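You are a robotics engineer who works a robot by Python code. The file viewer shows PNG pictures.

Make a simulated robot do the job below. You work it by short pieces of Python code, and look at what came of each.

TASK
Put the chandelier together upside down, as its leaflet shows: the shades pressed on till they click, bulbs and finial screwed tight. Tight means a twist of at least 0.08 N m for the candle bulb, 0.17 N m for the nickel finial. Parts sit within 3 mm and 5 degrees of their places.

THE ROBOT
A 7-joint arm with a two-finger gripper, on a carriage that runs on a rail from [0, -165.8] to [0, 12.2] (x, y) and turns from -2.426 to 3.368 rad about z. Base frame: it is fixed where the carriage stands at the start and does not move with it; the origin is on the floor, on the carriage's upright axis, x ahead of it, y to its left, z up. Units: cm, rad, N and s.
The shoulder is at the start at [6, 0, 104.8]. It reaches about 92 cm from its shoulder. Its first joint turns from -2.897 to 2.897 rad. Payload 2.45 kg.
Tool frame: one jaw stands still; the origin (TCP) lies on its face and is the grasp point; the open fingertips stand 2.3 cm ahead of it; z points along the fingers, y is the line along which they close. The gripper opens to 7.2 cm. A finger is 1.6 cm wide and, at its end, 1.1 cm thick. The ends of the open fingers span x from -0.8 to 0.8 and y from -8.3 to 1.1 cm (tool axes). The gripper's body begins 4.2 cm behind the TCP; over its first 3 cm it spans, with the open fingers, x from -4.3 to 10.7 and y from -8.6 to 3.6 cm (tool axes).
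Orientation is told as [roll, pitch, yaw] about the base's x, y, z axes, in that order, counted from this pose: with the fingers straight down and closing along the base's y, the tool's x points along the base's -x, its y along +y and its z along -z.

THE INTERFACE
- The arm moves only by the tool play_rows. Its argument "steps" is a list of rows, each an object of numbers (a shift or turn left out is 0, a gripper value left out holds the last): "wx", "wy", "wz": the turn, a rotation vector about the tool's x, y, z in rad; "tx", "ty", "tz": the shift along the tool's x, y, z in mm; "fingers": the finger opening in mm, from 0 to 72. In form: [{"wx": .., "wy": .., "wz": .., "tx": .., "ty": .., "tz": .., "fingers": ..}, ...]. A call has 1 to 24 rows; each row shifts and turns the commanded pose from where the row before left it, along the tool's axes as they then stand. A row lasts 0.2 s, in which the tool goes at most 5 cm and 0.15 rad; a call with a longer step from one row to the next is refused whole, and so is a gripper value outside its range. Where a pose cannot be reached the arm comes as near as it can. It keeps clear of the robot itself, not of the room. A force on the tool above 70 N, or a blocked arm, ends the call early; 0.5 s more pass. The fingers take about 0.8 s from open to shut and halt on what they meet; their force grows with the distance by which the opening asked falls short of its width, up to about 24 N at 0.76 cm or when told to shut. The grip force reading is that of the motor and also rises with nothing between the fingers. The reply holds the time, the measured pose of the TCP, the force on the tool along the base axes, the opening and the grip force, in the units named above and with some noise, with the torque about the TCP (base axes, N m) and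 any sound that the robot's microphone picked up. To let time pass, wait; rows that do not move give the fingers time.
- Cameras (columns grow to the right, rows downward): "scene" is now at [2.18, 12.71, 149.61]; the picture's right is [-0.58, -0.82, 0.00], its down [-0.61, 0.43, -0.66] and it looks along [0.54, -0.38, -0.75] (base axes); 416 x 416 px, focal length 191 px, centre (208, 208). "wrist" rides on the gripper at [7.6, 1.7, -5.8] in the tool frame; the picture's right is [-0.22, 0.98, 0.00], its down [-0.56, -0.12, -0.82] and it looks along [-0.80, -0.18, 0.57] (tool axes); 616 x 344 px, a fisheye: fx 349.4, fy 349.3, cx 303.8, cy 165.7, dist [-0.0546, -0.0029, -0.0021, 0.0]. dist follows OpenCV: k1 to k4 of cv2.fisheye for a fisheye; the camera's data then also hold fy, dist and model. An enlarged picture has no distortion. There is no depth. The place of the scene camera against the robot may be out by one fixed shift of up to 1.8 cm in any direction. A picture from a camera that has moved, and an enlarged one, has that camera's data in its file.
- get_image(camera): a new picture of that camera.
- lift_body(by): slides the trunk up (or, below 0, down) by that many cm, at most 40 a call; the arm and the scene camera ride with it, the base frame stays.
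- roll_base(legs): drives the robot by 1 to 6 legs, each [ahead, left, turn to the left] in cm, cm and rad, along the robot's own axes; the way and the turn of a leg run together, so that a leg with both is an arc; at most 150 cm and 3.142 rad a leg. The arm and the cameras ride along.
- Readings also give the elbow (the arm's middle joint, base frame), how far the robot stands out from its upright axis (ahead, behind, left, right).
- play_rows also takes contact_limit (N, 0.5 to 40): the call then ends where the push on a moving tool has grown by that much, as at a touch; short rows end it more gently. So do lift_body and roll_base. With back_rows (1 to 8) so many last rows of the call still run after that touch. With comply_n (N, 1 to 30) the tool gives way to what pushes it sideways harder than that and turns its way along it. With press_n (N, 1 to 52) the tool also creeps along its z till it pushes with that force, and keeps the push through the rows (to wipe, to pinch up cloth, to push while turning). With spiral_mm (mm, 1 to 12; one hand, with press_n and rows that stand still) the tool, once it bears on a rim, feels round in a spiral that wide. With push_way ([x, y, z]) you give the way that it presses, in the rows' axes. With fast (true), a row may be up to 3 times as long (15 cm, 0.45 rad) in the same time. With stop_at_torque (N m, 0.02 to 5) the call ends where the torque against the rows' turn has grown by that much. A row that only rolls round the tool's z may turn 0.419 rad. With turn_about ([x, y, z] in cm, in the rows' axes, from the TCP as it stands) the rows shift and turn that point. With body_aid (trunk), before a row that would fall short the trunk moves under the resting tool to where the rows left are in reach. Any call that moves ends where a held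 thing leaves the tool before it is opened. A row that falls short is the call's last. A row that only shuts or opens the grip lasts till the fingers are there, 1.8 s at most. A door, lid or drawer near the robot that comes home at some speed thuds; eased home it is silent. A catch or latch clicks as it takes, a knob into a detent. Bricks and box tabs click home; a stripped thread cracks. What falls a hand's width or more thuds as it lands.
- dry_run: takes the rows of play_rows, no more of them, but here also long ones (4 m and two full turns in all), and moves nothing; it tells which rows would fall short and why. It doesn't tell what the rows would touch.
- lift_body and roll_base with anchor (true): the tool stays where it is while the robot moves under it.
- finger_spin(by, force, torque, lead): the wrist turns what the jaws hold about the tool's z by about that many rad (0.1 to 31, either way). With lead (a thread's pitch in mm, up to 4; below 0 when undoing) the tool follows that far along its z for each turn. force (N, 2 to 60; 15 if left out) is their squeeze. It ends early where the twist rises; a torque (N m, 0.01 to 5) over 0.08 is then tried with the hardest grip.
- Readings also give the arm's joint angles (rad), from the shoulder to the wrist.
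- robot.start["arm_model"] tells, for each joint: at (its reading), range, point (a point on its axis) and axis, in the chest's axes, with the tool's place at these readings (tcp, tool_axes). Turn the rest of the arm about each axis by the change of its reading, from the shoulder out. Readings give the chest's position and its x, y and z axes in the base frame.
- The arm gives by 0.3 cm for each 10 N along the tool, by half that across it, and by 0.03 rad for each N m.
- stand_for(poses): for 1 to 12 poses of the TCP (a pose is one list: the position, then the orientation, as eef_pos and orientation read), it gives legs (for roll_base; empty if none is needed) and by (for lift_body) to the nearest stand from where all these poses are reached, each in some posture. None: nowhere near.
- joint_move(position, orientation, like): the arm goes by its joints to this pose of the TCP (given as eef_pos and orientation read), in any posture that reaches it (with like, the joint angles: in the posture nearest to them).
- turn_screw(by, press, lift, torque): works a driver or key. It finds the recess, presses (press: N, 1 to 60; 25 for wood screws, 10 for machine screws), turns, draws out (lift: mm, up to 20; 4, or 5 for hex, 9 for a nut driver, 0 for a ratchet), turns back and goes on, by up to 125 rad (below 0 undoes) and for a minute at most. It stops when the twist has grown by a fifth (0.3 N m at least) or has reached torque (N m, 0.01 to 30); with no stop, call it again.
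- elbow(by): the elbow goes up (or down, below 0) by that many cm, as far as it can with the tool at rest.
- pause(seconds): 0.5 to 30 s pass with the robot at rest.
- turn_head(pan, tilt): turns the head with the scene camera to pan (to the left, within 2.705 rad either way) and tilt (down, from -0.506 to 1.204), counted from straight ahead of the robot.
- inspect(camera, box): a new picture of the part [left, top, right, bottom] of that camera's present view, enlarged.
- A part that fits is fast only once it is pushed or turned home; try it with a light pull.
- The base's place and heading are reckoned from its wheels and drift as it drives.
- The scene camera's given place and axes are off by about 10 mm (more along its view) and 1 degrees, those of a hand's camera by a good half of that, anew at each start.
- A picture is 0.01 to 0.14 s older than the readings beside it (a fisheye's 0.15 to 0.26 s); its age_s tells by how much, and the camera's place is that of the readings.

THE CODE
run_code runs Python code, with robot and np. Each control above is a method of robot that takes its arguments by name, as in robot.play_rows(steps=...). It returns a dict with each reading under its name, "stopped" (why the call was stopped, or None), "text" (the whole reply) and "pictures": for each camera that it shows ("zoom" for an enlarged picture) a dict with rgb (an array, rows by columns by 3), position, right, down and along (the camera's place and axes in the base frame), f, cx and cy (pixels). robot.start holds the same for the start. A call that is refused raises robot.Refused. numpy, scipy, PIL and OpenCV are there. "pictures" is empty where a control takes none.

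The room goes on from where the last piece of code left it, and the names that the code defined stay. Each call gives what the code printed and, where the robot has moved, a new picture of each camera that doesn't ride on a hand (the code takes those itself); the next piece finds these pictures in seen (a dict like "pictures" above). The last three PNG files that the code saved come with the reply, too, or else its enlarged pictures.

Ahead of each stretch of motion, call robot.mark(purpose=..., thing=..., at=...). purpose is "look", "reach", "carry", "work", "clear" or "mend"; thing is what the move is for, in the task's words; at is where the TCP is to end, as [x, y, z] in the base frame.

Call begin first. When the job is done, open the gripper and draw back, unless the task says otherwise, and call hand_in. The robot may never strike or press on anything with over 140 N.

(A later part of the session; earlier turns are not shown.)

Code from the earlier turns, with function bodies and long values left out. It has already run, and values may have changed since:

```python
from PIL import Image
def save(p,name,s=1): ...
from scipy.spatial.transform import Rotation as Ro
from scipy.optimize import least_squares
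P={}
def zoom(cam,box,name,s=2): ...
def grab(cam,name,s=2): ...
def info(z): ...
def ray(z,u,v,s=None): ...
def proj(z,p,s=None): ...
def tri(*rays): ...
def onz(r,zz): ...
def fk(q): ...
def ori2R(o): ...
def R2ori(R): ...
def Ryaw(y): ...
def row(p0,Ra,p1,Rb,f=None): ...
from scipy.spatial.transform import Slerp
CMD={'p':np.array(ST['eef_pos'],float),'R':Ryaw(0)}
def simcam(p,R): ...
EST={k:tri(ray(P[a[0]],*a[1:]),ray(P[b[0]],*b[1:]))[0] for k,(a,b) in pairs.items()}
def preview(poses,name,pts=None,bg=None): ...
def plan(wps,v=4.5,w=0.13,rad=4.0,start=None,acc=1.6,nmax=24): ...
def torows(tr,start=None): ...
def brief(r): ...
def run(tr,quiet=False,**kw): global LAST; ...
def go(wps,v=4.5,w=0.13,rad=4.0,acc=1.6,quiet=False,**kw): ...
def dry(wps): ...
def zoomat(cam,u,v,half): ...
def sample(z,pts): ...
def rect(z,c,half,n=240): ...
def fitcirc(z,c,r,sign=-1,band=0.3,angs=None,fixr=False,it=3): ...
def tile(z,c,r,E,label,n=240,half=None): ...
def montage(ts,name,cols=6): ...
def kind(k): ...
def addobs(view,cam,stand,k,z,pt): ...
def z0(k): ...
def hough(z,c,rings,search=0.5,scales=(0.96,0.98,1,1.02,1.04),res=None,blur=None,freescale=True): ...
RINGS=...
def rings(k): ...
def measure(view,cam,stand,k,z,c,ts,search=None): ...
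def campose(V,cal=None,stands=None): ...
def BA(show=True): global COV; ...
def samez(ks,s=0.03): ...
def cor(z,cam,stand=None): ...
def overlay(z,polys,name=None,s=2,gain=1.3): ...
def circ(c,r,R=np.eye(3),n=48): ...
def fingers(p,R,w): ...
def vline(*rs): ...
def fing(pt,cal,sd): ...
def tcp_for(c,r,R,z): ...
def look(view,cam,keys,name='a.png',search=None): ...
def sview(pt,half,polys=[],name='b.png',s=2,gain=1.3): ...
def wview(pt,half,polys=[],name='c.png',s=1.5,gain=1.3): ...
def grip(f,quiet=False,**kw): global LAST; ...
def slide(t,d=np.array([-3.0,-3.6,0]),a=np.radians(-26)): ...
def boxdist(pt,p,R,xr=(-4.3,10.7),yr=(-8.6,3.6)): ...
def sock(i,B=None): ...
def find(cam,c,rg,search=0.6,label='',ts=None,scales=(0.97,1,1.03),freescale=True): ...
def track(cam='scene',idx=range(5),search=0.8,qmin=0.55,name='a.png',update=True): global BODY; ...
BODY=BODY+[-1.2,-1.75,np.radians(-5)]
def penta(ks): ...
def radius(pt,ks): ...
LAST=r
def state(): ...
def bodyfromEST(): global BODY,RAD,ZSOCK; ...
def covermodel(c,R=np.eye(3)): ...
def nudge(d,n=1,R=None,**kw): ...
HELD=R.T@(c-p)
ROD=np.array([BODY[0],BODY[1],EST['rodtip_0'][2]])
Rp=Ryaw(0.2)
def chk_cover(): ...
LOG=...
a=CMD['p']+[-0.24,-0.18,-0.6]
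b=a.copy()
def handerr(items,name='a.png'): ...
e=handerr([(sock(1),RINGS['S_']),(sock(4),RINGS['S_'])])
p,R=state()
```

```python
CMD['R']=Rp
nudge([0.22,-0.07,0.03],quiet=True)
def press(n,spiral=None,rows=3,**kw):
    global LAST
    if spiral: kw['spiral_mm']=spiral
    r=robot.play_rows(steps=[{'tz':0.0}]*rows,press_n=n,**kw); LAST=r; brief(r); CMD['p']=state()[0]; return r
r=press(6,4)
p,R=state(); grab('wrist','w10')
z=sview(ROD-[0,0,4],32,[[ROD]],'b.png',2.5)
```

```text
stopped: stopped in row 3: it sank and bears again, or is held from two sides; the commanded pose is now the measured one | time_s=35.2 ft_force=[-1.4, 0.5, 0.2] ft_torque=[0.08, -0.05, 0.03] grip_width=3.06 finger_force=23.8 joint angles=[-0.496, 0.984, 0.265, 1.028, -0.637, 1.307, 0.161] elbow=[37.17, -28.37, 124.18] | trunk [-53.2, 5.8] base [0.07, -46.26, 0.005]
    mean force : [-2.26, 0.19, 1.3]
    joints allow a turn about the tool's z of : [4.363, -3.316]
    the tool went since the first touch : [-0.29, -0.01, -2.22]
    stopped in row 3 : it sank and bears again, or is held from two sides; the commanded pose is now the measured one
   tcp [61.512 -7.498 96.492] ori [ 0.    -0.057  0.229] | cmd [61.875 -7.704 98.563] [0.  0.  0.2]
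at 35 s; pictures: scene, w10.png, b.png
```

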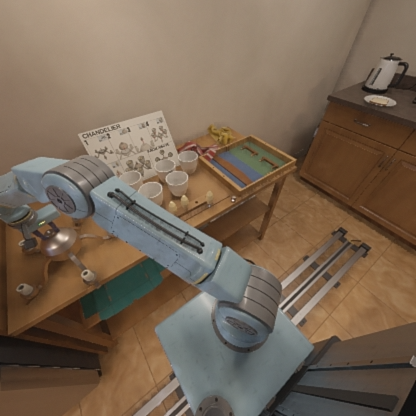

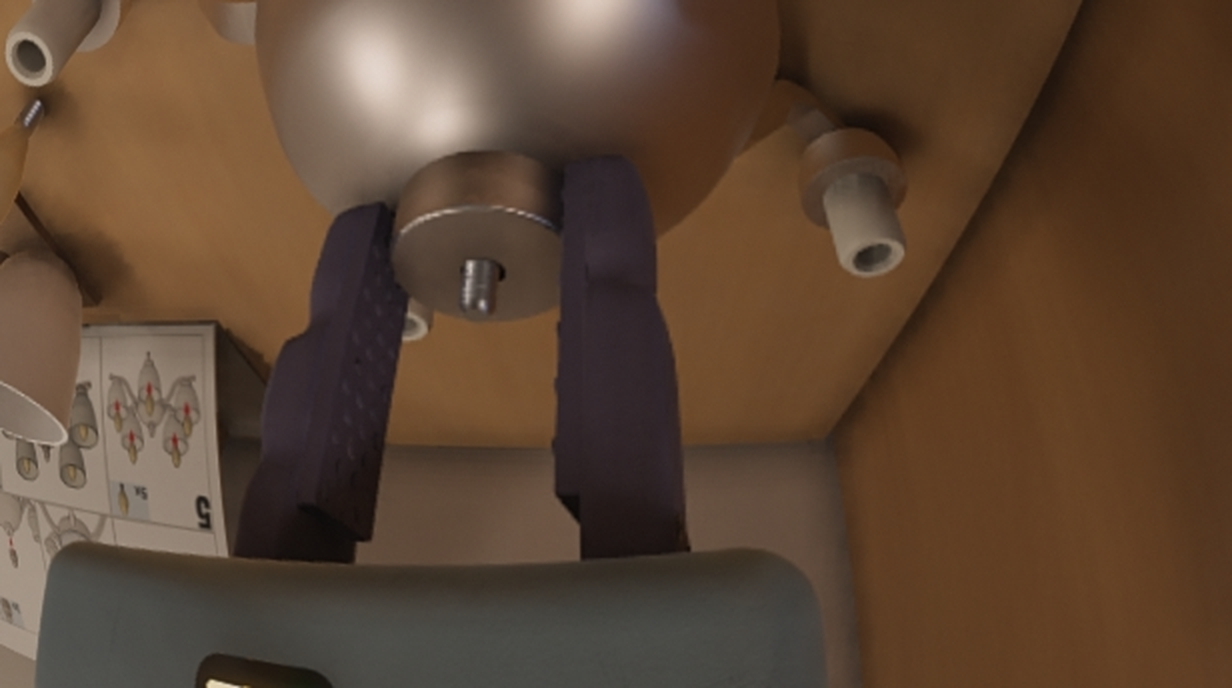

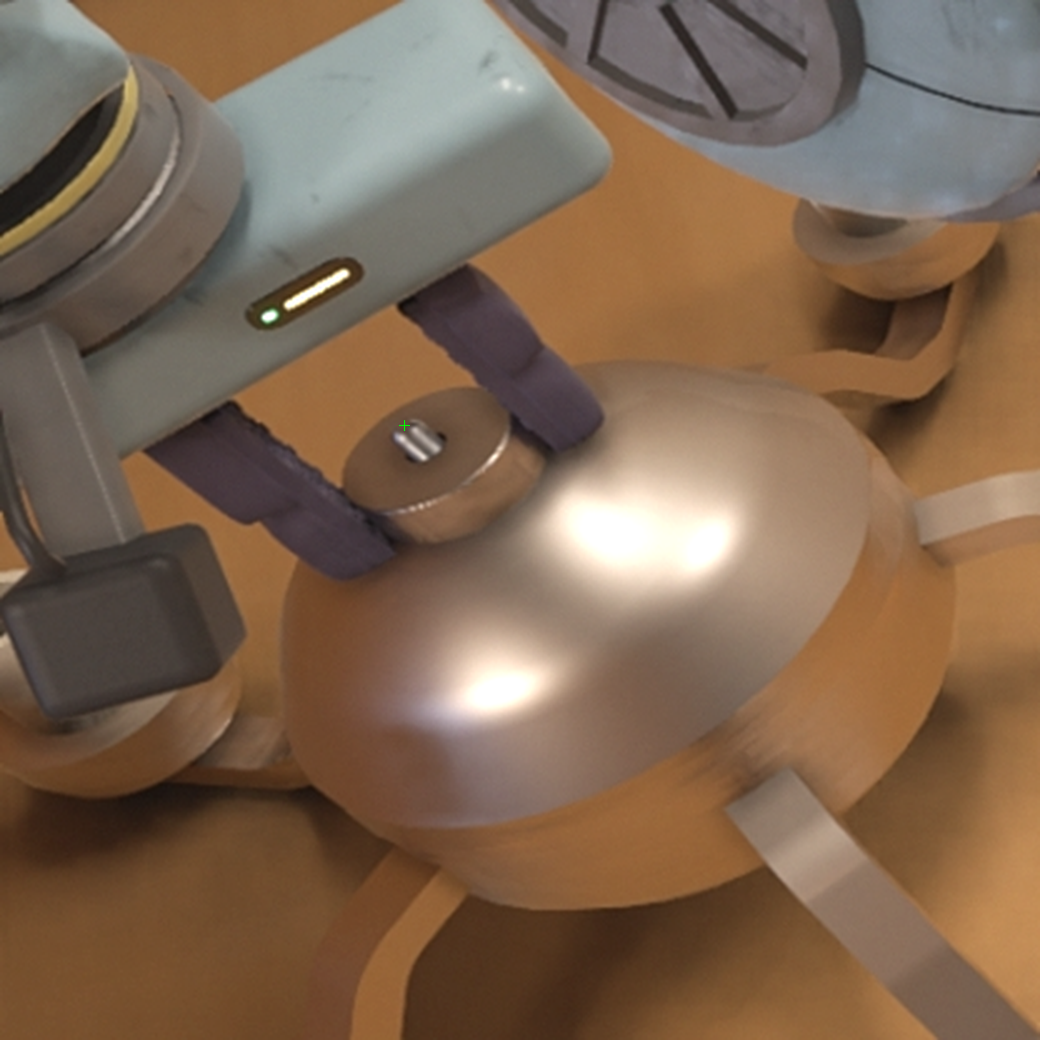

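```python
CMD['p'],CMD['R']=state()
EST['fin']=onz(ray(cor(P['w0b'],'wrist',0),195,283),83.8); ts=[]
zc=cor(P['w0b'],'wrist',0); zc['s']=1
c1,s,q=hough(zc,EST['fin'],RINGS['fin'],0.5,scales=(.8,.85,.9,.95,1,1.05)); ts.append(tile(zc,c1,s,None,'w0',200,1.8)); print(c1,s,q)
c2,s,q,z=find('scene',c1,RINGS['fin'],1.2,'s',ts,scales=(.85,.9,.95,1)); print(c2,s,q)
def rayto(z,c): d=c-z['position']; return z['position'],d/np.linalg.norm(d)
F,res=tri(rayto(zc,c1),rayto(z,c2)); print(F,res); montage(ts,'a.png')
def finmodel(c,R=np.eye(3)): return [circ(c,.88,R),circ(c-R[:,2]*1.5,1.05,R),circ(c-R[:,2]*2.1,1.55,R),circ(c-R[:,2]*3.8,1.55,R)]
zs=sview(F-[0,0,2],12,finmodel(F),'b.png',2)
o=overlay(zc,finmodel(F),None,6); Image.fromarray(o[400:1000,350:950]).save('c.png')
Zrod=wview(ROD,40,[],None)
e=handerr([(sock(1),RINGS['S_']),(sock(4),RINGS['S_'])],None)
```

```text
[ 45.468 -78.305  83.8  ] 0.7395487623292258 1.0126466587801015
[ 45.687 -78.536  83.8  ] 0.7428923314106803 1.0440295276744018
[ 46.192 -79.034  83.085] [0.02, 0.02]
  seen-known [-0.316  0.059  0.   ] 0.997 1.22
  seen-known [-0.34   0.384  0.   ] 0.992 1.06
hand error [ 0.21  -0.149  0.144] [np.float64(0.05), np.float64(0.06)]
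at 35 s; pictures: a.png, b.png, c.png
```

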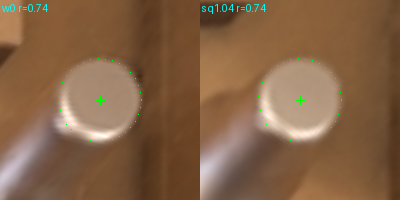

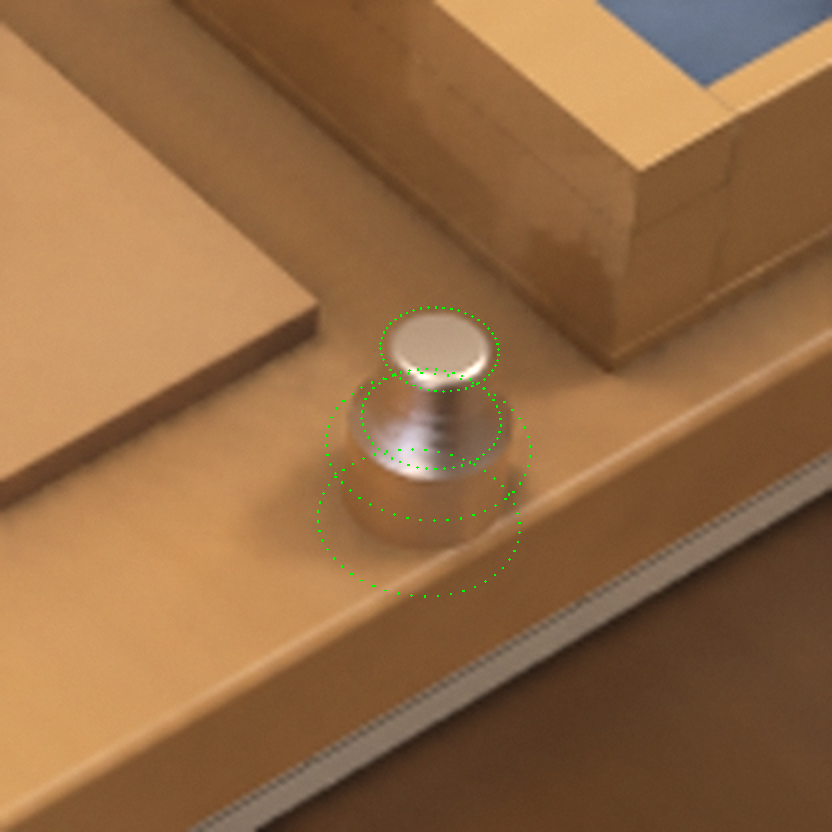

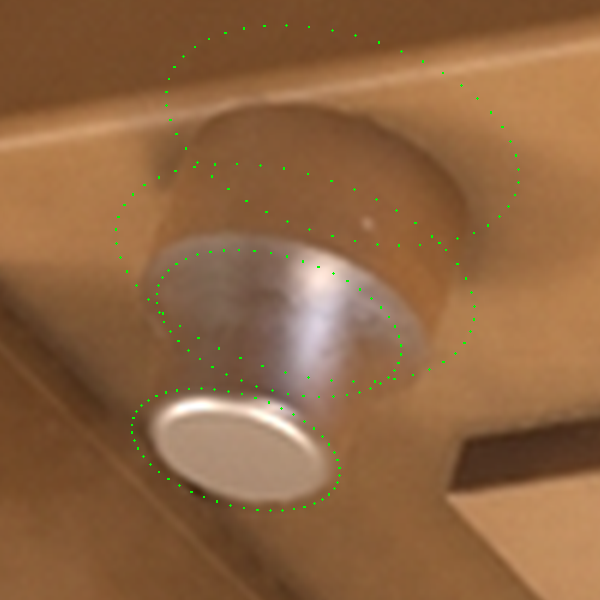

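```python
EST['fin']=F.copy(); bc=onz(ray(zs,612/2,368/2),80.0); o,d=ray(zs,640/2,167/2); print('box corner',bc,'top',(o+d*np.linalg.norm((bc-o)[:2])/np.linalg.norm(d[:2])))
def finmodel(c,R=np.eye(3)): return [circ(c,.75,R),circ(c-R[:,2]*1.6,1.27,R),circ(c-R[:,2]*3.1,1.27,R)]
Rf=Ryaw(-0.25); g=tcp_for(F,1.27+0.25,Rf,82.75)
print('clear bulbE',boxdist(EST['bulbE'],g,Rf),'finger-box',boxdist(bc,g,Rf,(-.8,.8),(-5.4,1.5)))
p=CMD['p'].copy(); Rn=CMD['R']
wp=[(p+Rn[:,1]*0.3+[0,0,4],Rp),([57,-30,99.5],Ryaw(0.05)),(g+[-1,3,15],Rf),(g+[-0.5,0,6.5],Rf)]
if dry(wp):
    robot.mark(purpose='clear',thing='cover (dome)',at=wp[0][0].tolist())
    grip(38,True)
    robot.mark(purpose='reach',thing='nickel finial',at=g.tolist())
    r=go(wp,rad=[1.0,5,4],acc=1.1)
    p,R=state(); ts=[]
    c,s,q,z=find('wrist',F,[(0.75,0,180)],0.7,'fin',ts); print(c,s,q,c-F); montage(ts,'a.png'); FR=[rayto(z,c)]
    wview(F,90,finmodel(F),'c.png'); track(name=None)
```

```text
box corner [ 46.403 -83.118  80.   ] top [ 46.43  -83.094  84.324]
clear bulbE 7.049021287309138 finger-box 0.41512185834818016
every row is in reach
stopped: None | time_s=40.8 ft_force=[0.0, 1.0, 0.8] ft_torque=[-0.02, -0.02, -0.01] grip_width=3.78 finger_force=0.1 joint angles=[0.744, 0.742, 0.12, 1.819, -0.323, 0.686, -0.466] elbow=[28.79, -66.29, 132.17] | trunk [-53.2, 5.8] base [0.07, -46.26, 0.005]
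    joints allow a turn about the tool's z of : [5.585, -3.142]
   tcp [ 46.522 -77.467  89.305] ori [-0.     0.001 -0.245] | cmd [ 46.068 -77.561  89.25 ] [ 0.    0.   -0.25]
[ 46.06  -79.074  83.085] 0.9416061585343802 0.9491118124449756 [-0.132 -0.04   0.   ]
scene body [62.496 -9.257] -22.46564878951235 change [0.    0.042] -0.014976181795473543 used [0, 1, 2, 3, 4] res [-0.03 -0.   -0.02 -0.01  0.02  0.02  0.02 -0.    0.01 -0.01]
at 41 s; pictures: scene, a.png, c.png
```

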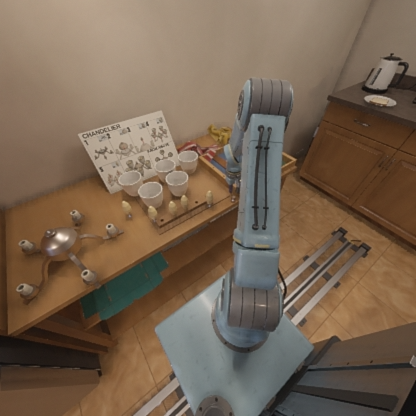

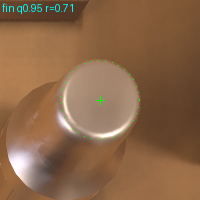

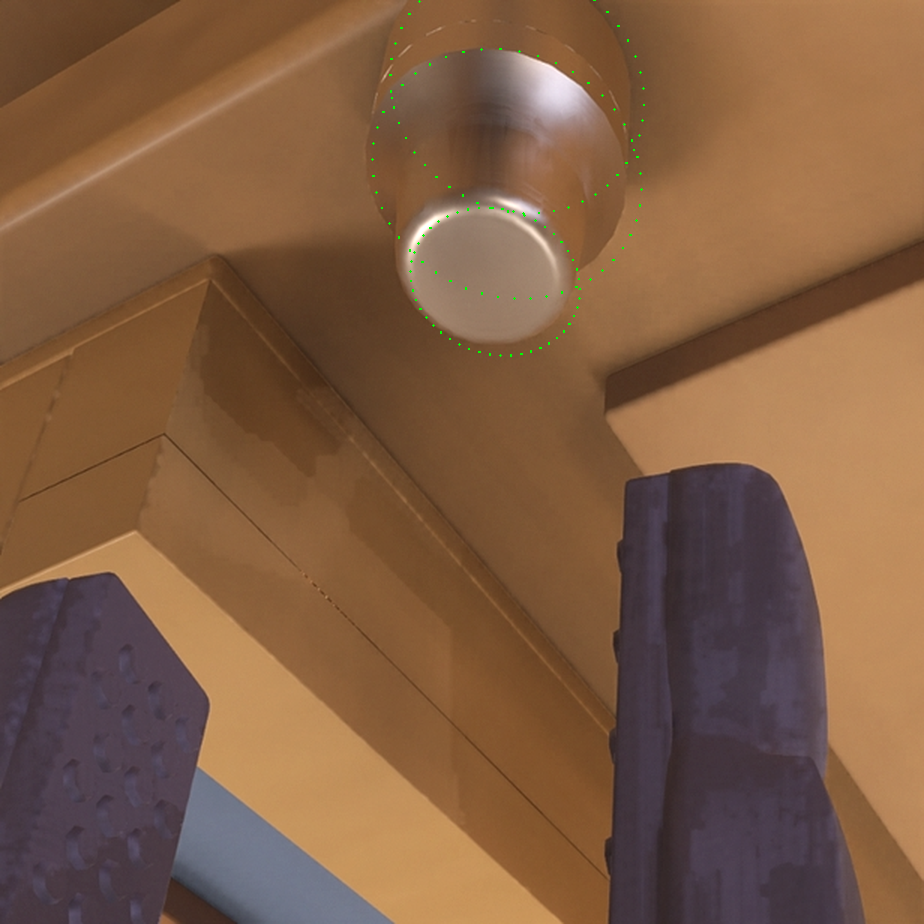

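```python
def sync(k=0.6):
    p,R=state(); CMD['p']=CMD['p']+k*(p-CMD['p']); CMD['R']=Slerp([0,1],Ro.from_matrix([CMD['R'],R]))(k).as_matrix()
sync(0.7)
Rf=Ryaw(-0.5); Fl=np.array([46.1,-79.09,83.085]); g=tcp_for(Fl,1.27+0.35,Rf,82.85)
r=go([(g+[0,0,3.5],Rf),(g,Rf)],v=1.0,w=0.07,acc=0.6,rad=1,contact_limit=4)
p,R=state(); ts=[]
c,s,q,z=find('wrist',Fl-[0,0,1.6],[(1.27,0,180)],0.6,'fin',ts); print(c,s,q,'in tool',R.T@(c-p)); montage(ts,'a.png')
wview(Fl-[0,0,1.5],100,finmodel(Fl),'c.png')
```

```text
stopped: None | time_s=44.1 ft_force=[-0.2, 0.4, 0.4] ft_torque=[0.02, 0.02, 0.01] grip_width=3.78 finger_force=0.1 joint angles=[0.702, 0.871, 0.063, 1.796, -0.244, 0.557, -0.213] elbow=[31.85, -67.67, 128.22] | trunk [-53.2, 5.8] base [0.07, -46.25, 0.005]
    joints allow a turn about the tool's z of : [5.236, -3.491]
   tcp [ 47.008 -77.852  82.924] ori [ 0.001  0.004 -0.501] | cmd [ 46.877 -77.668  82.85 ] [ 0.   0.  -0.5]
[ 46.162 -79.07   81.485] 0.9610929371151724 0.697100701781851 in tool [ 0.151 -1.476  1.438]
at 44 s; pictures: scene, a.png, c.png
```

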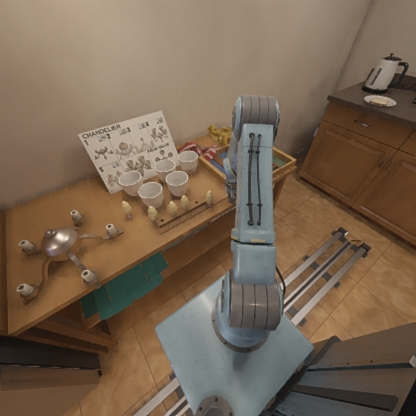

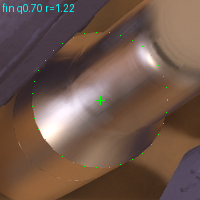

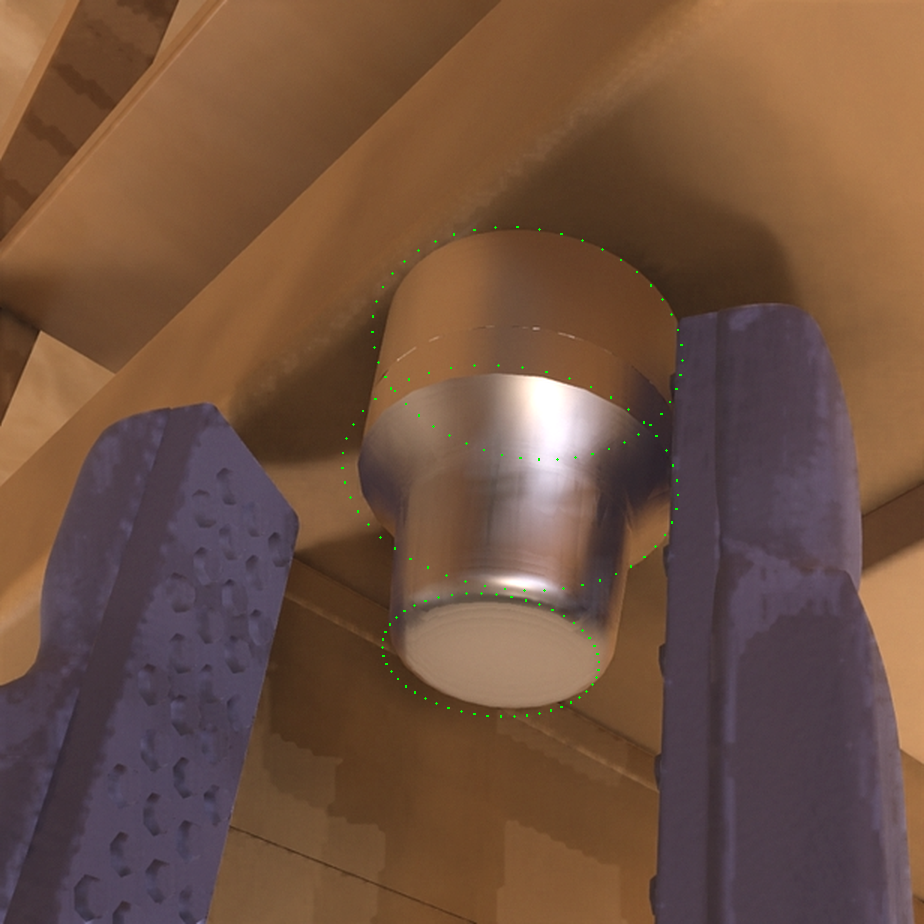

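```python
d=R@np.array([0.08,-0.1,0.2])
r=run([(CMD['p']+d,CMD['R'],None),(CMD['p']+d,CMD['R'],0.)])
p,R=state(); ts=[]
c,s,q,z=find('wrist',Fl-[0,0,1.6],[(1.22,0,180)],0.5,'fin',ts); HELD=R.T@(c-p); print(c,s,q,'in tool',HELD); montage(ts,'a.png')
def finmodel(c,R=np.eye(3)): return [circ(c,.68,R),circ(c-R[:,2]*1.6,1.22,R),circ(c-R[:,2]*3.1,1.22,R)]
wview(Fl-[0,0,1.5],100,finmodel(c+[0,0,1.6]),'c.png')
```

```text
stopped: None | time_s=44.9 ft_force=[-0.3, 0.7, -0.1] ft_torque=[0.0, 0.0, 0.01] grip_width=2.38 finger_force=23.4 joint angles=[0.703, 0.876, 0.063, 1.796, -0.243, 0.552, -0.213] elbow=[31.5, -67.93, 128.13] | trunk [-53.2, 5.8] base [0.07, -46.25, 0.005]
    joints allow a turn about the tool's z of : [5.236, -3.491]
   tcp [ 46.77  -77.937  82.877] ori [ 0.     0.    -0.502] | cmd [ 46.758 -77.717  82.65 ] [ 0.   0.  -0.5]
[ 46.053 -79.295  81.485] 1.001966816591151 0.5896583585112071 in tool [-0.026 -1.536  1.392]
at 45 s; pictures: scene, a.png, c.png
```

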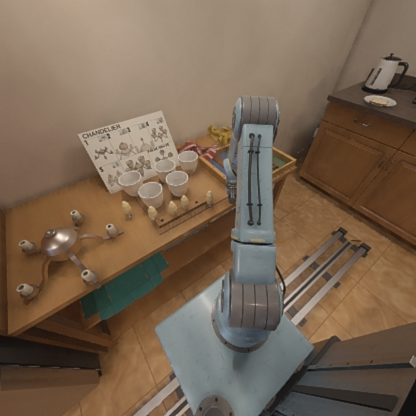

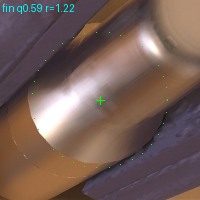

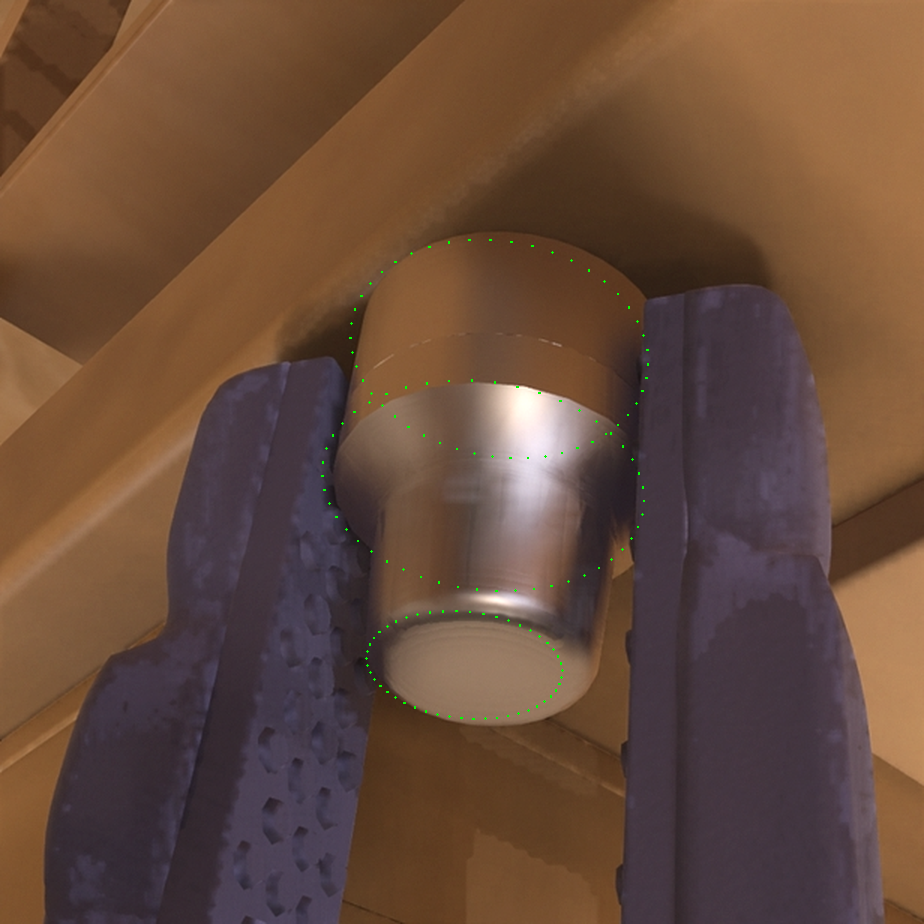

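```python
HELD=np.array([0.05,-1.4,2.95])  # finial's underside centre in the tool frame, as the wrist camera sees it
ROD=np.array([BODY[0],BODY[1],96.0])
Rp=Ryaw(-0.35); t=ROD+[0,0,0.8]-Rp@HELD-[0.2,-0.07,0.1]
sync(0.4); p0=CMD['p'].copy()
wp=[(p0+[0,0,16],CMD['R']),(t+[-1,-5,3.0],Rp),(t+[0,0,1.5],Rp),(t,Rp)]
if dry(wp):
    robot.mark(purpose='carry',thing='nickel finial onto the rod',at=(t-[0,0,1.1]).tolist())
    r=go(wp,rad=[5,4,1.2],acc=1.1)
p,R=state(); ts=[]
KNOB=np.array([BODY[0],BODY[1],95.2])
c,s,q,z=find('wrist',KNOB,[(1.52,0,180)],0.6,'knob',ts); print(c-KNOB,s,q)
c2,s,q,z=find('scene',KNOB,[(1.52,0,180)],0.6,'knob',ts); print(c2-KNOB,s,q); montage(ts,'a.png')
print('kin fin-rod',p+R@HELD-ROD)
zw=wview(ROD+[0,0,1],85,finmodel(p+R@HELD+[0,0,3.1])+[[ROD+c-KNOB]],'c.png')
zs=sview(ROD+[0,0,1],20,finmodel(p+R@HELD+[0,0,3.1])+[[ROD]],'b.png',2.5)
```

```text
every row is in reach
stopped: None | time_s=50.1 ft_force=[0.4, 0.2, -0.1] ft_torque=[0.02, 0.01, -0.01] grip_width=2.38 finger_force=24.3 joint angles=[-0.548, 1.012, 0.113, 0.845, -0.546, 1.534, 0.536] elbow=[36.94, -27.13, 123.13] | trunk [-53.2, 5.8] base [0.07, -46.25, 0.005]
    joints allow a turn about the tool's z of : [3.665, -3.665]
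   tcp [62.826 -7.906 99.682] ori [-0.003  0.003 -0.351] | cmd [62.823 -7.889 99.65 ] [ 0.    0.   -0.35]
[-0.334  0.129  0.   ] 0.9662266013692058 0.6472603321950423
[0.051 0.023 0.   ] 1.0037474024510344 0.624916383059485
kin fin-rod [-0.209  0.048  0.737]
at 50 s; pictures: scene, a.png, c.png, b.png
```

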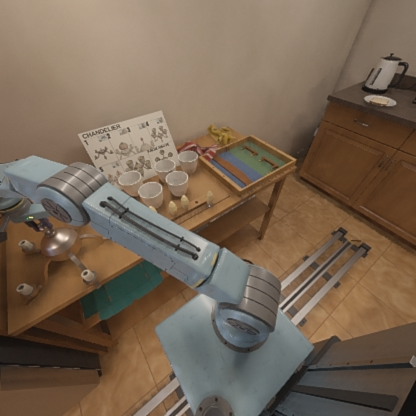

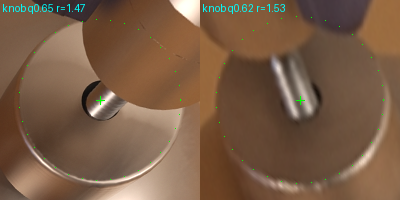

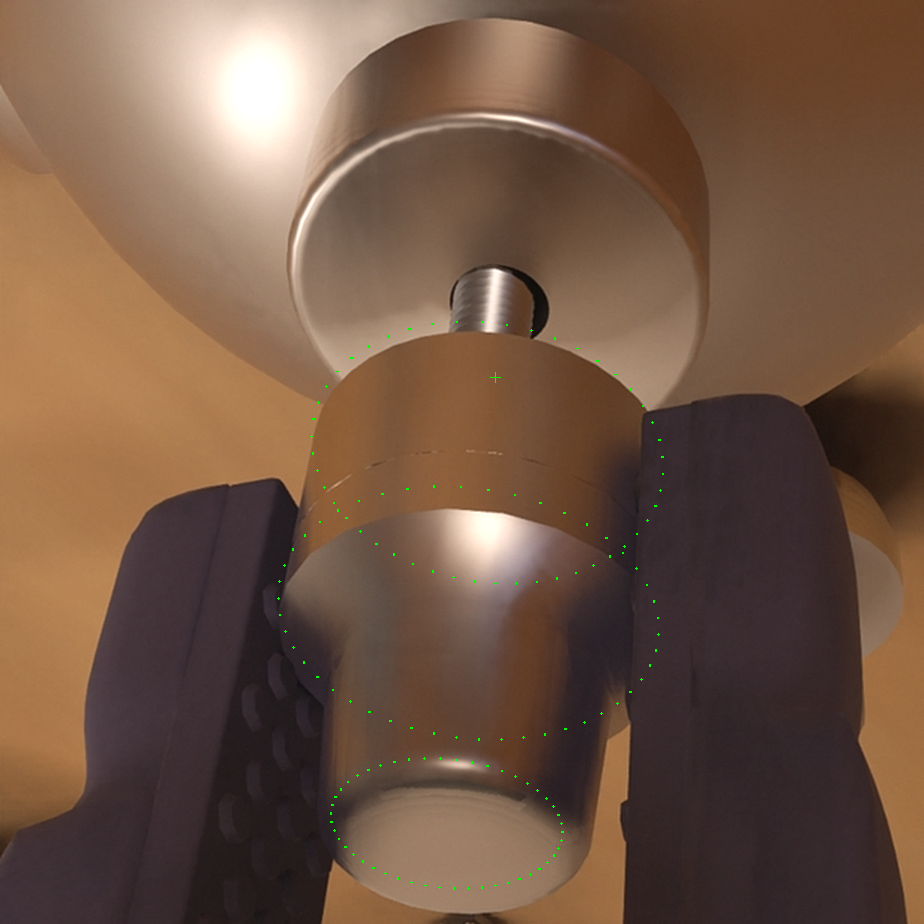

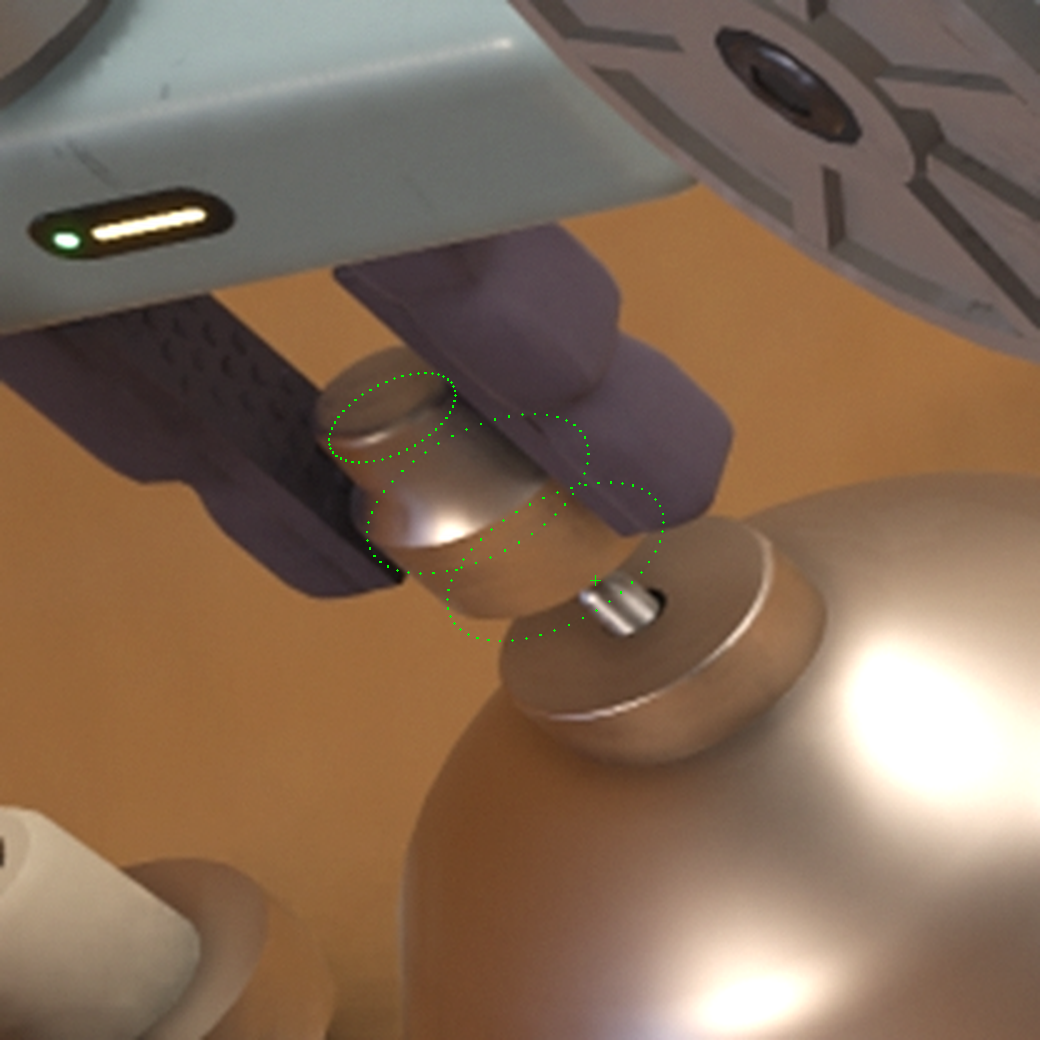

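```python
def touch(d,lim=4,v=0.2,**kw):
    """straight move by d, ending at a touch; keeps the book of the commanded pose"""
    a=CMD['p'].copy(); Ra=CMD['R']; pa,_=state(); d=np.array(d,float); n=int(min(24,max(1,np.ceil(np.linalg.norm(d)/v))))
    r=nudge(d,n,contact_limit=lim,**kw)
    if r['stopped']:
        u=d/np.linalg.norm(d); CMD['p']=a+u*((state()[0]-a)@u); CMD['R']=Ra
    return r
r=touch([0,0,-2.1],5)
p,R=state()
c,s,q,z=find('wrist',KNOB,[(1.52,0,180)],0.6); print(c-KNOB,s,q,'kin fin-rod',p+R@HELD-ROD)
zw=wview(ROD+[0,0,1],85,[],'c.png'); zs=sview(ROD+[0,0,1],20,[],'b.png',2.5)
```

```text
stopped: stopped in row 6: the force on the tool changed by as much as was asked; the commanded pose now lies on the row's line, as far along as the tool got | time_s=51.9 ft_force=[0.4, 0.3, 0.0] ft_torque=[0.05, 0.0, 0.03] grip_width=2.38 finger_force=24.1 joint angles=[-0.548, 1.019, 0.113, 0.855, -0.541, 1.517, 0.543] elbow=[36.96, -27.01, 122.93] | trunk [-53.2, 5.8] base [0.07, -46.26, 0.005]
    joints allow a turn about the tool's z of : [3.665, -3.665]
    stopped in row 6 : the force on the tool changed by as much as was asked; the commanded pose now lies on the row's line, as far along as the tool got
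   tcp [62.919 -7.968 99.013] ori [-0.002  0.003 -0.349] | cmd [62.823 -7.889 97.55 ] [ 0.    0.   -0.35]
[-0.201  0.003  0.   ] 0.9608379109339995 0.7149682768767852 kin fin-rod [-0.111 -0.012  0.066]
at 52 s; pictures: scene, c.png, b.png
```

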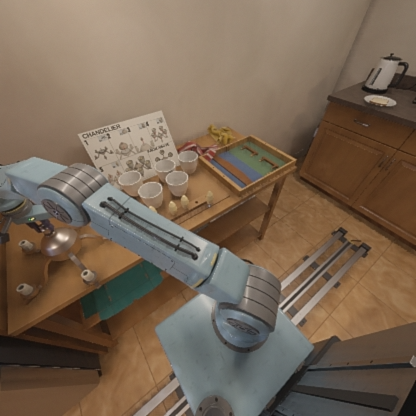

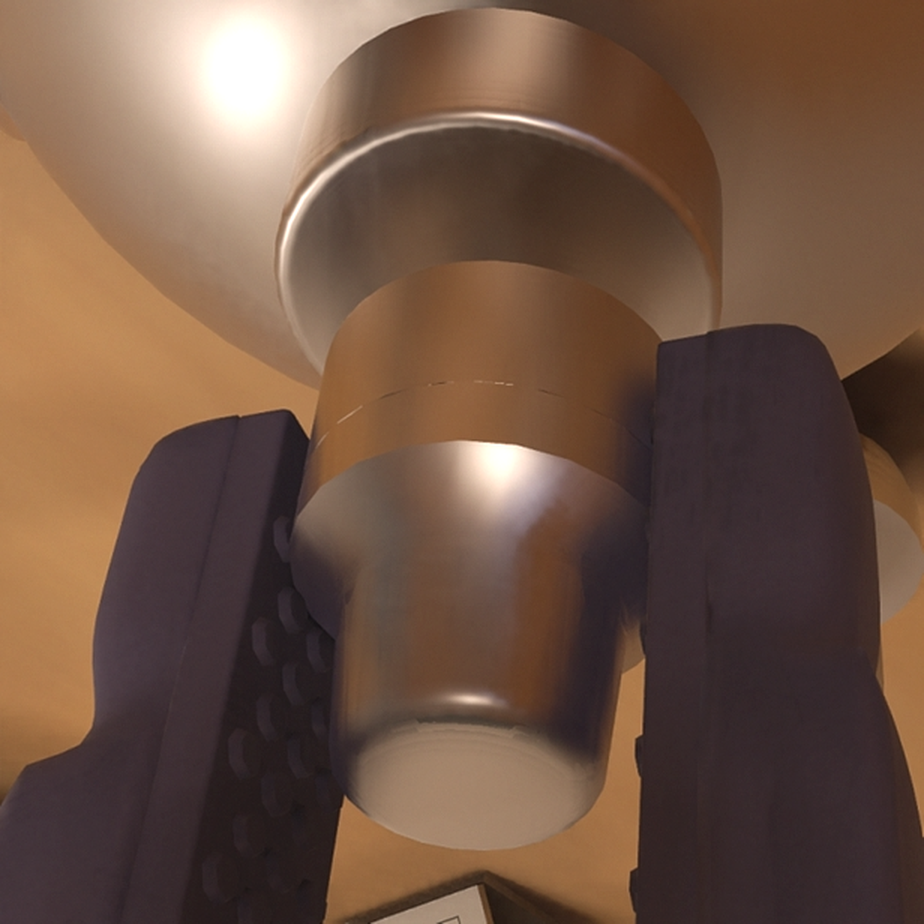

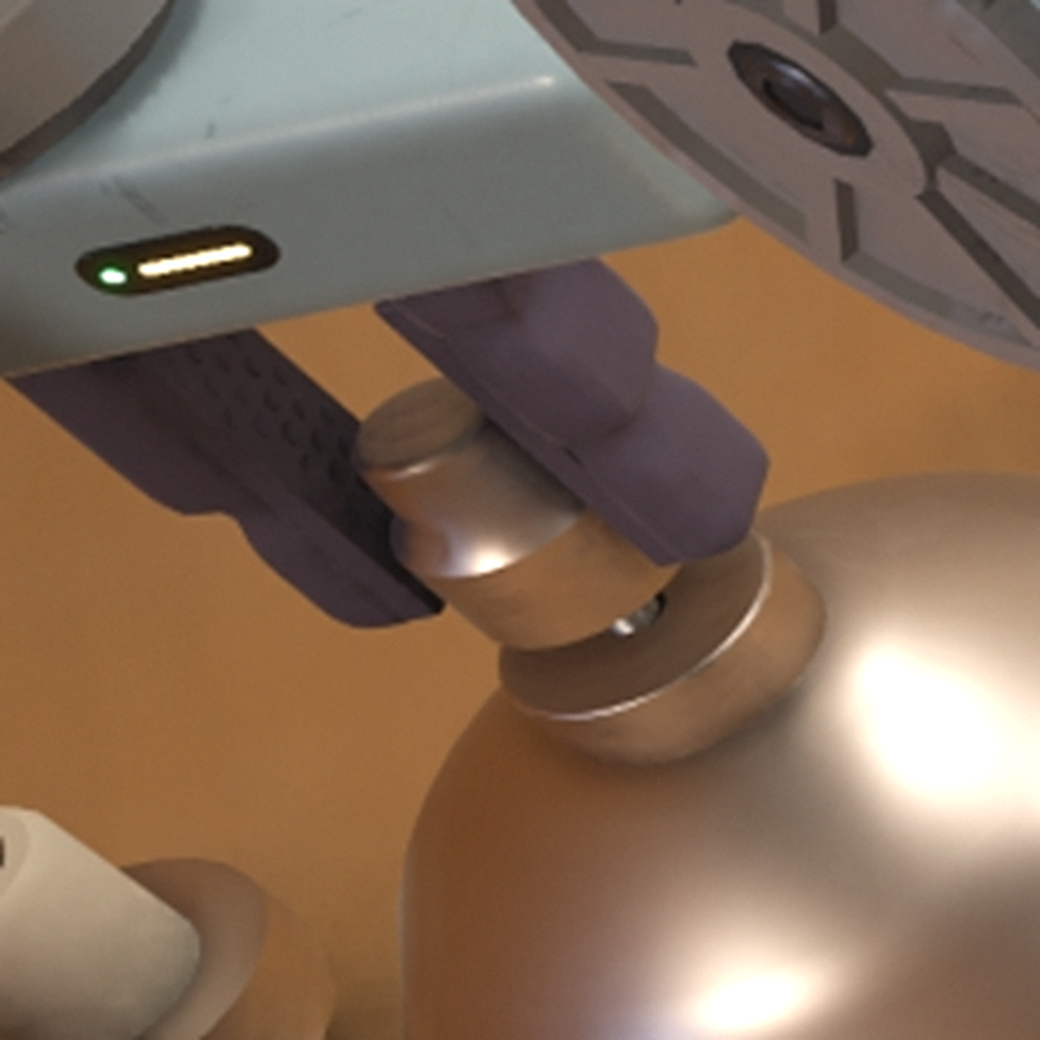

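```python
robot.mark(purpose='work',thing='nickel finial: screw it tight',at=[62.5,-8.1,98.2])
def twist(ang,about,n_press=5,step=0.25,pre=2,**kw):
    global LAST
    n=int(np.ceil(abs(ang)/step))
    r=robot.play_rows(steps=[{'wz':0.0}]*pre+[{'wz':ang/n}]*n,press_n=n_press,turn_about=list(map(float,about)),**kw); LAST=r; brief(r); CMD['p'],CMD['R']=state(); return r
r=twist(2.2,[-0.03,-1.22,2.9],5,stop_at_torque=0.25)
p,R=state()
c,s,q,z=find('wrist',KNOB,[(1.52,0,180)],0.6); print(c-KNOB,s,q,'kin fin-rod',p+R@HELD-ROD)
zw=wview(ROD+[0,0,1],85,[],'c.png'); zs=sview(ROD+[0,0,1],20,[],'b.png',2.5)
```

```text
Traceback (most recent call last):
  File "code37", line 6, in <module>
    r=twist(2.2,[-0.03,-1.22,2.9],5,stop_at_torque=0.25)
  File "code37", line 5, in twist
    r=robot.play_rows(steps=[{'wz':0.0}]*pre+[{'wz':ang/n}]*n,press_n=n_press,turn_about=list(map(float,about)),**kw); LAST=r; brief(r); CMD['p'],CMD['R']=state(); return r
Refused: row 3 steps farther than a row can; nothing moved
at 52 s; pictures: scene
```

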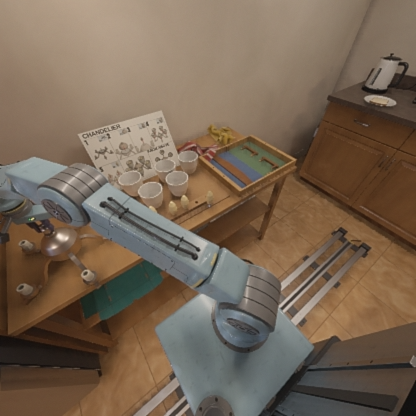

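```python
r=twist(2.2,[-0.03,-1.22,2.9],5,step=0.148,stop_at_torque=0.25)
p,R=state()
c,s,q,z=find('wrist',KNOB,[(1.52,0,180)],0.6); print(c-KNOB,s,q,'kin fin-rod',p+R@HELD-ROD)
zw=wview(ROD+[0,0,1],85,[],'c.png'); zs=sview(ROD+[0,0,1],20,[],'b.png',2.5)
```

```text
stopped: None | time_s=55.8 ft_force=[0.0, 0.8, 5.8] ft_torque=[0.08, 0.08, 0.01] grip_width=2.38 finger_force=23.6 joint angles=[-0.705, 1.002, -0.367, 0.935, -0.101, 1.485, 2.513] elbow=[34.33, -23.88, 123.61] | trunk [-53.2, 5.8] base [0.07, -46.25, 0.005]
    joints allow a turn about the tool's z of : [1.571, -5.934]
   tcp [ 63.064 -10.085  98.811] ori [-0.007  0.003 -2.549] | cmd [62.823 -7.889 99.013] [ 0.    0.   -0.35]
[0.513 0.571 0.   ] 0.9025547612163374 0.8562115444031215 kin fin-rod [-0.177  0.381 -0.129]
at 56 s; pictures: scene, c.png, b.png
```

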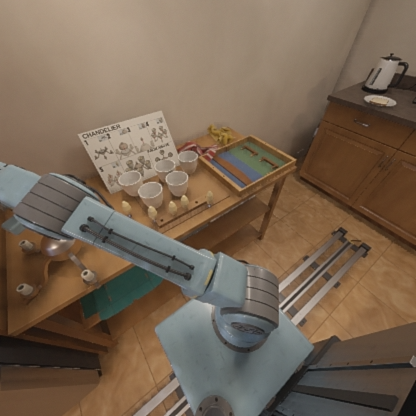

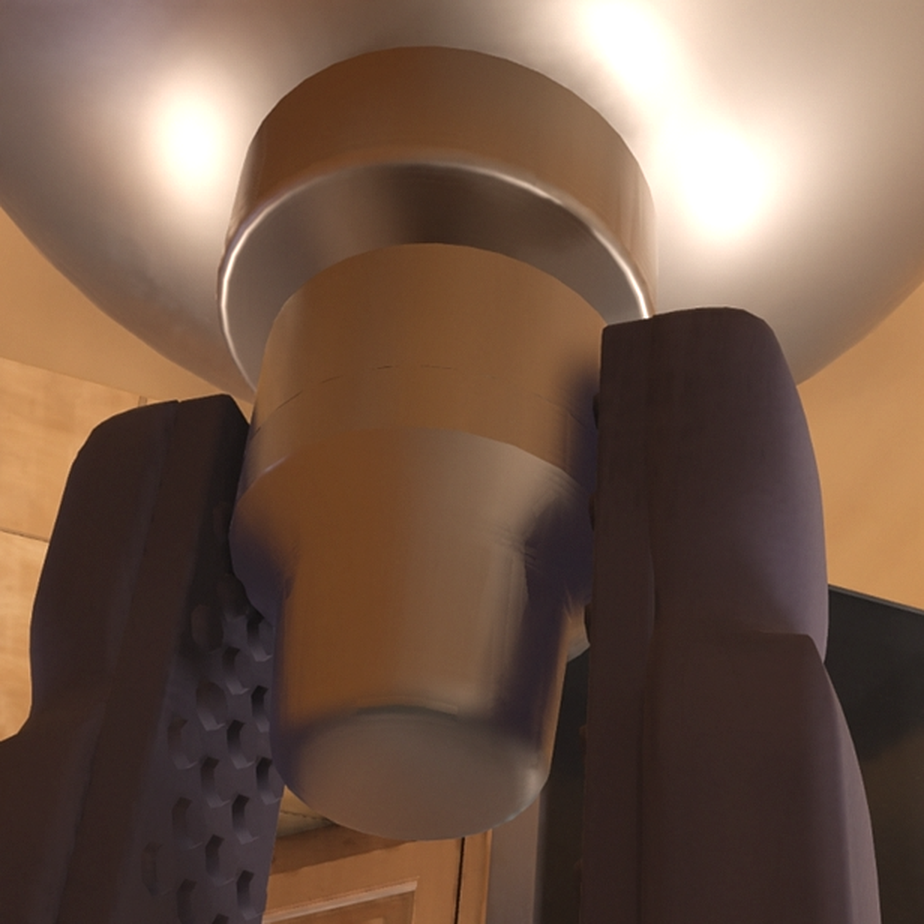

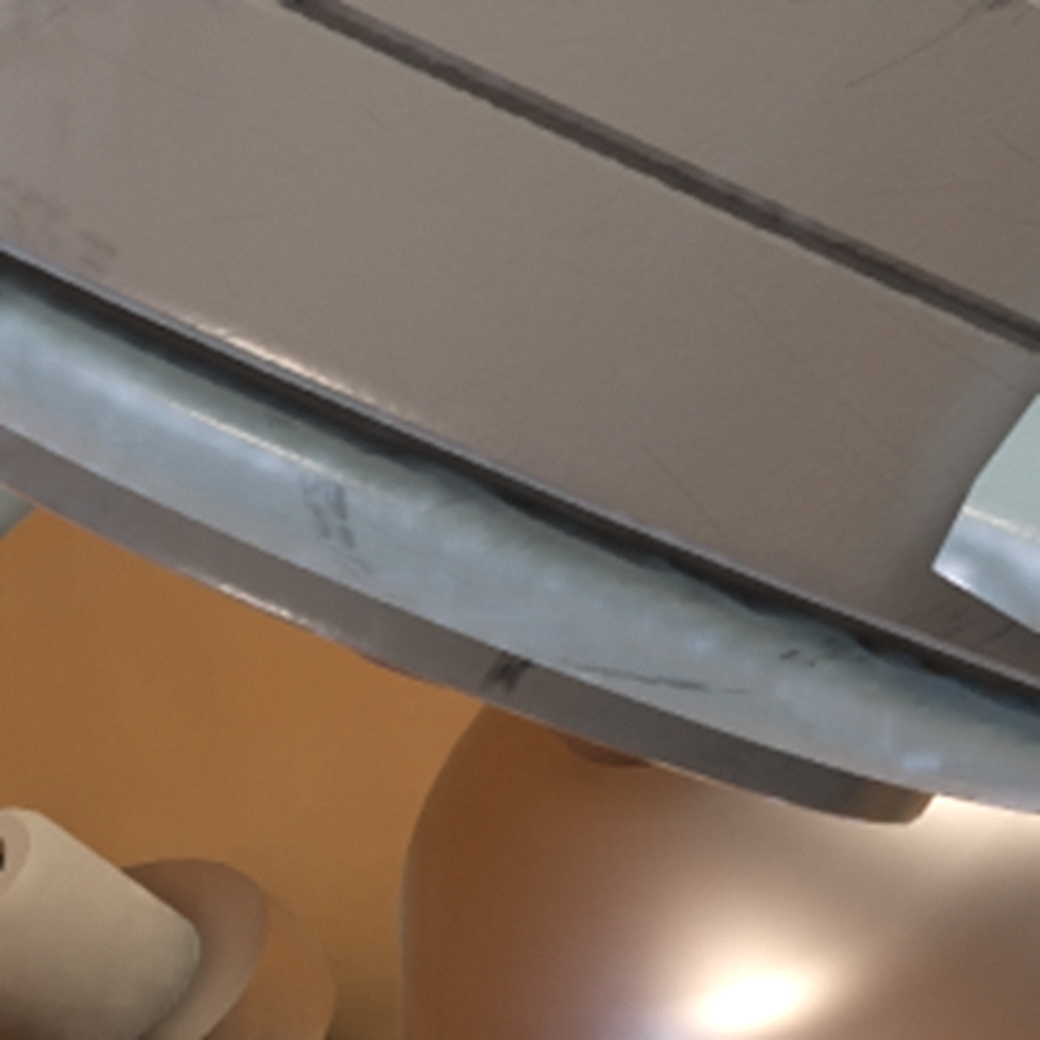

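```python
grab('wrist','w11')
e=handerr([(sock(i),RINGS['S_']) for i in (2,3,4)],None)
p,R=state()
def toolcam(z):
    p,R=state(); y=dict(z); y['position']=R.T@(z['position']-p)
    for k in('right','down','along'): y[k]=R.T@z[k]
    return y
zt=toolcam(zw); print('cam in tool',zt['position'])
def d_circ(z,uv,c,r,s): return np.linalg.norm((onz(ray(z,*uv,s),c[2])-c)[:2])-r
def d_axis(z,uv,c,r,s,ax=np.array([0,0,1.])):
    o,d=ray(z,*uv,s); n=np.cross(d,ax); n/=np.linalg.norm(n); return abs((c-o)@n)-r
for rk in(1.47,1.5,1.55):
    f=lambda x:[d_axis(zt,uv,x[:3],rk,1.5) for uv in[(222,272),(237,190),(655,230),(657,300)]]+[d_circ(zt,uv,x[:3]+[0,0,x[3]],rk,1.5) for uv in[(440,46),(300,97),(590,105)]]+[d_circ(zt,uv,x[:3]+[0,0,.03],rk-.03,1.5) for uv in[(430,163),(300,203),(560,198),(640,300),(224,310)]]
    s=least_squares(f,[0,-1.4,3.7,1.2]); print(rk,'knob',s.x,np.round(s.fun,2))
for rk in(1.15,1.2):
    f=lambda x:[d_axis(zt,uv,x[:3],rk,1.5) for uv in[(265,345),(236,500)]]+[d_circ(zt,uv,x[:3],rk,1.5) for uv in[(435,243),(310,285),(590,310),(520,260)]]+[d_circ(zt,uv,x[:3]-[0,0,x[3]],rk,1.5) for uv in[(420,428),(300,452),(575,483)]]
    s=least_squares(f,[0,-1.4,3,1.5]); print(rk,'finial',s.x,np.round(s.fun,2))
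```

```text
seen-known [-0.332  0.474  0.   ] 0.999 1.04
  seen-known [-0.906  0.744  0.   ] 0.988 1.22
hand error [ 0.792 -0.674  0.207] [np.float64(0.19), np.float64(0.2)]
cam in tool [ 7.632  2.005 -5.763]
1.47 knob [ 0.205 -1.39   3.106  1.191] [ 0.02  0.04 -0.02  0.    0.02 -0.04  0.    0.01 -0.07  0.04 -0.02  0.  ]
1.5 knob [ 0.053 -1.46   3.288  1.216] [ 0.02  0.04 -0.02  0.    0.02 -0.04  0.    0.01 -0.07  0.05 -0.02  0.  ]
1.55 knob [-0.202 -1.576  3.592  1.258] [ 0.02  0.04 -0.02  0.    0.02 -0.04  0.    0.01 -0.07  0.05 -0.02  0.  ]
1.15 finial [ 0.518 -1.15   2.299  1.499] [ 0.01  0.    0.01 -0.02 -0.02  0.01  0.01 -0.01 -0.  ]
1.2 finial [ 0.209 -1.287  2.649  1.565] [ 0.01  0.    0.01 -0.03 -0.02  0.01  0.01 -0.01 -0.  ]
at 56 s; pictures: w11.png
```

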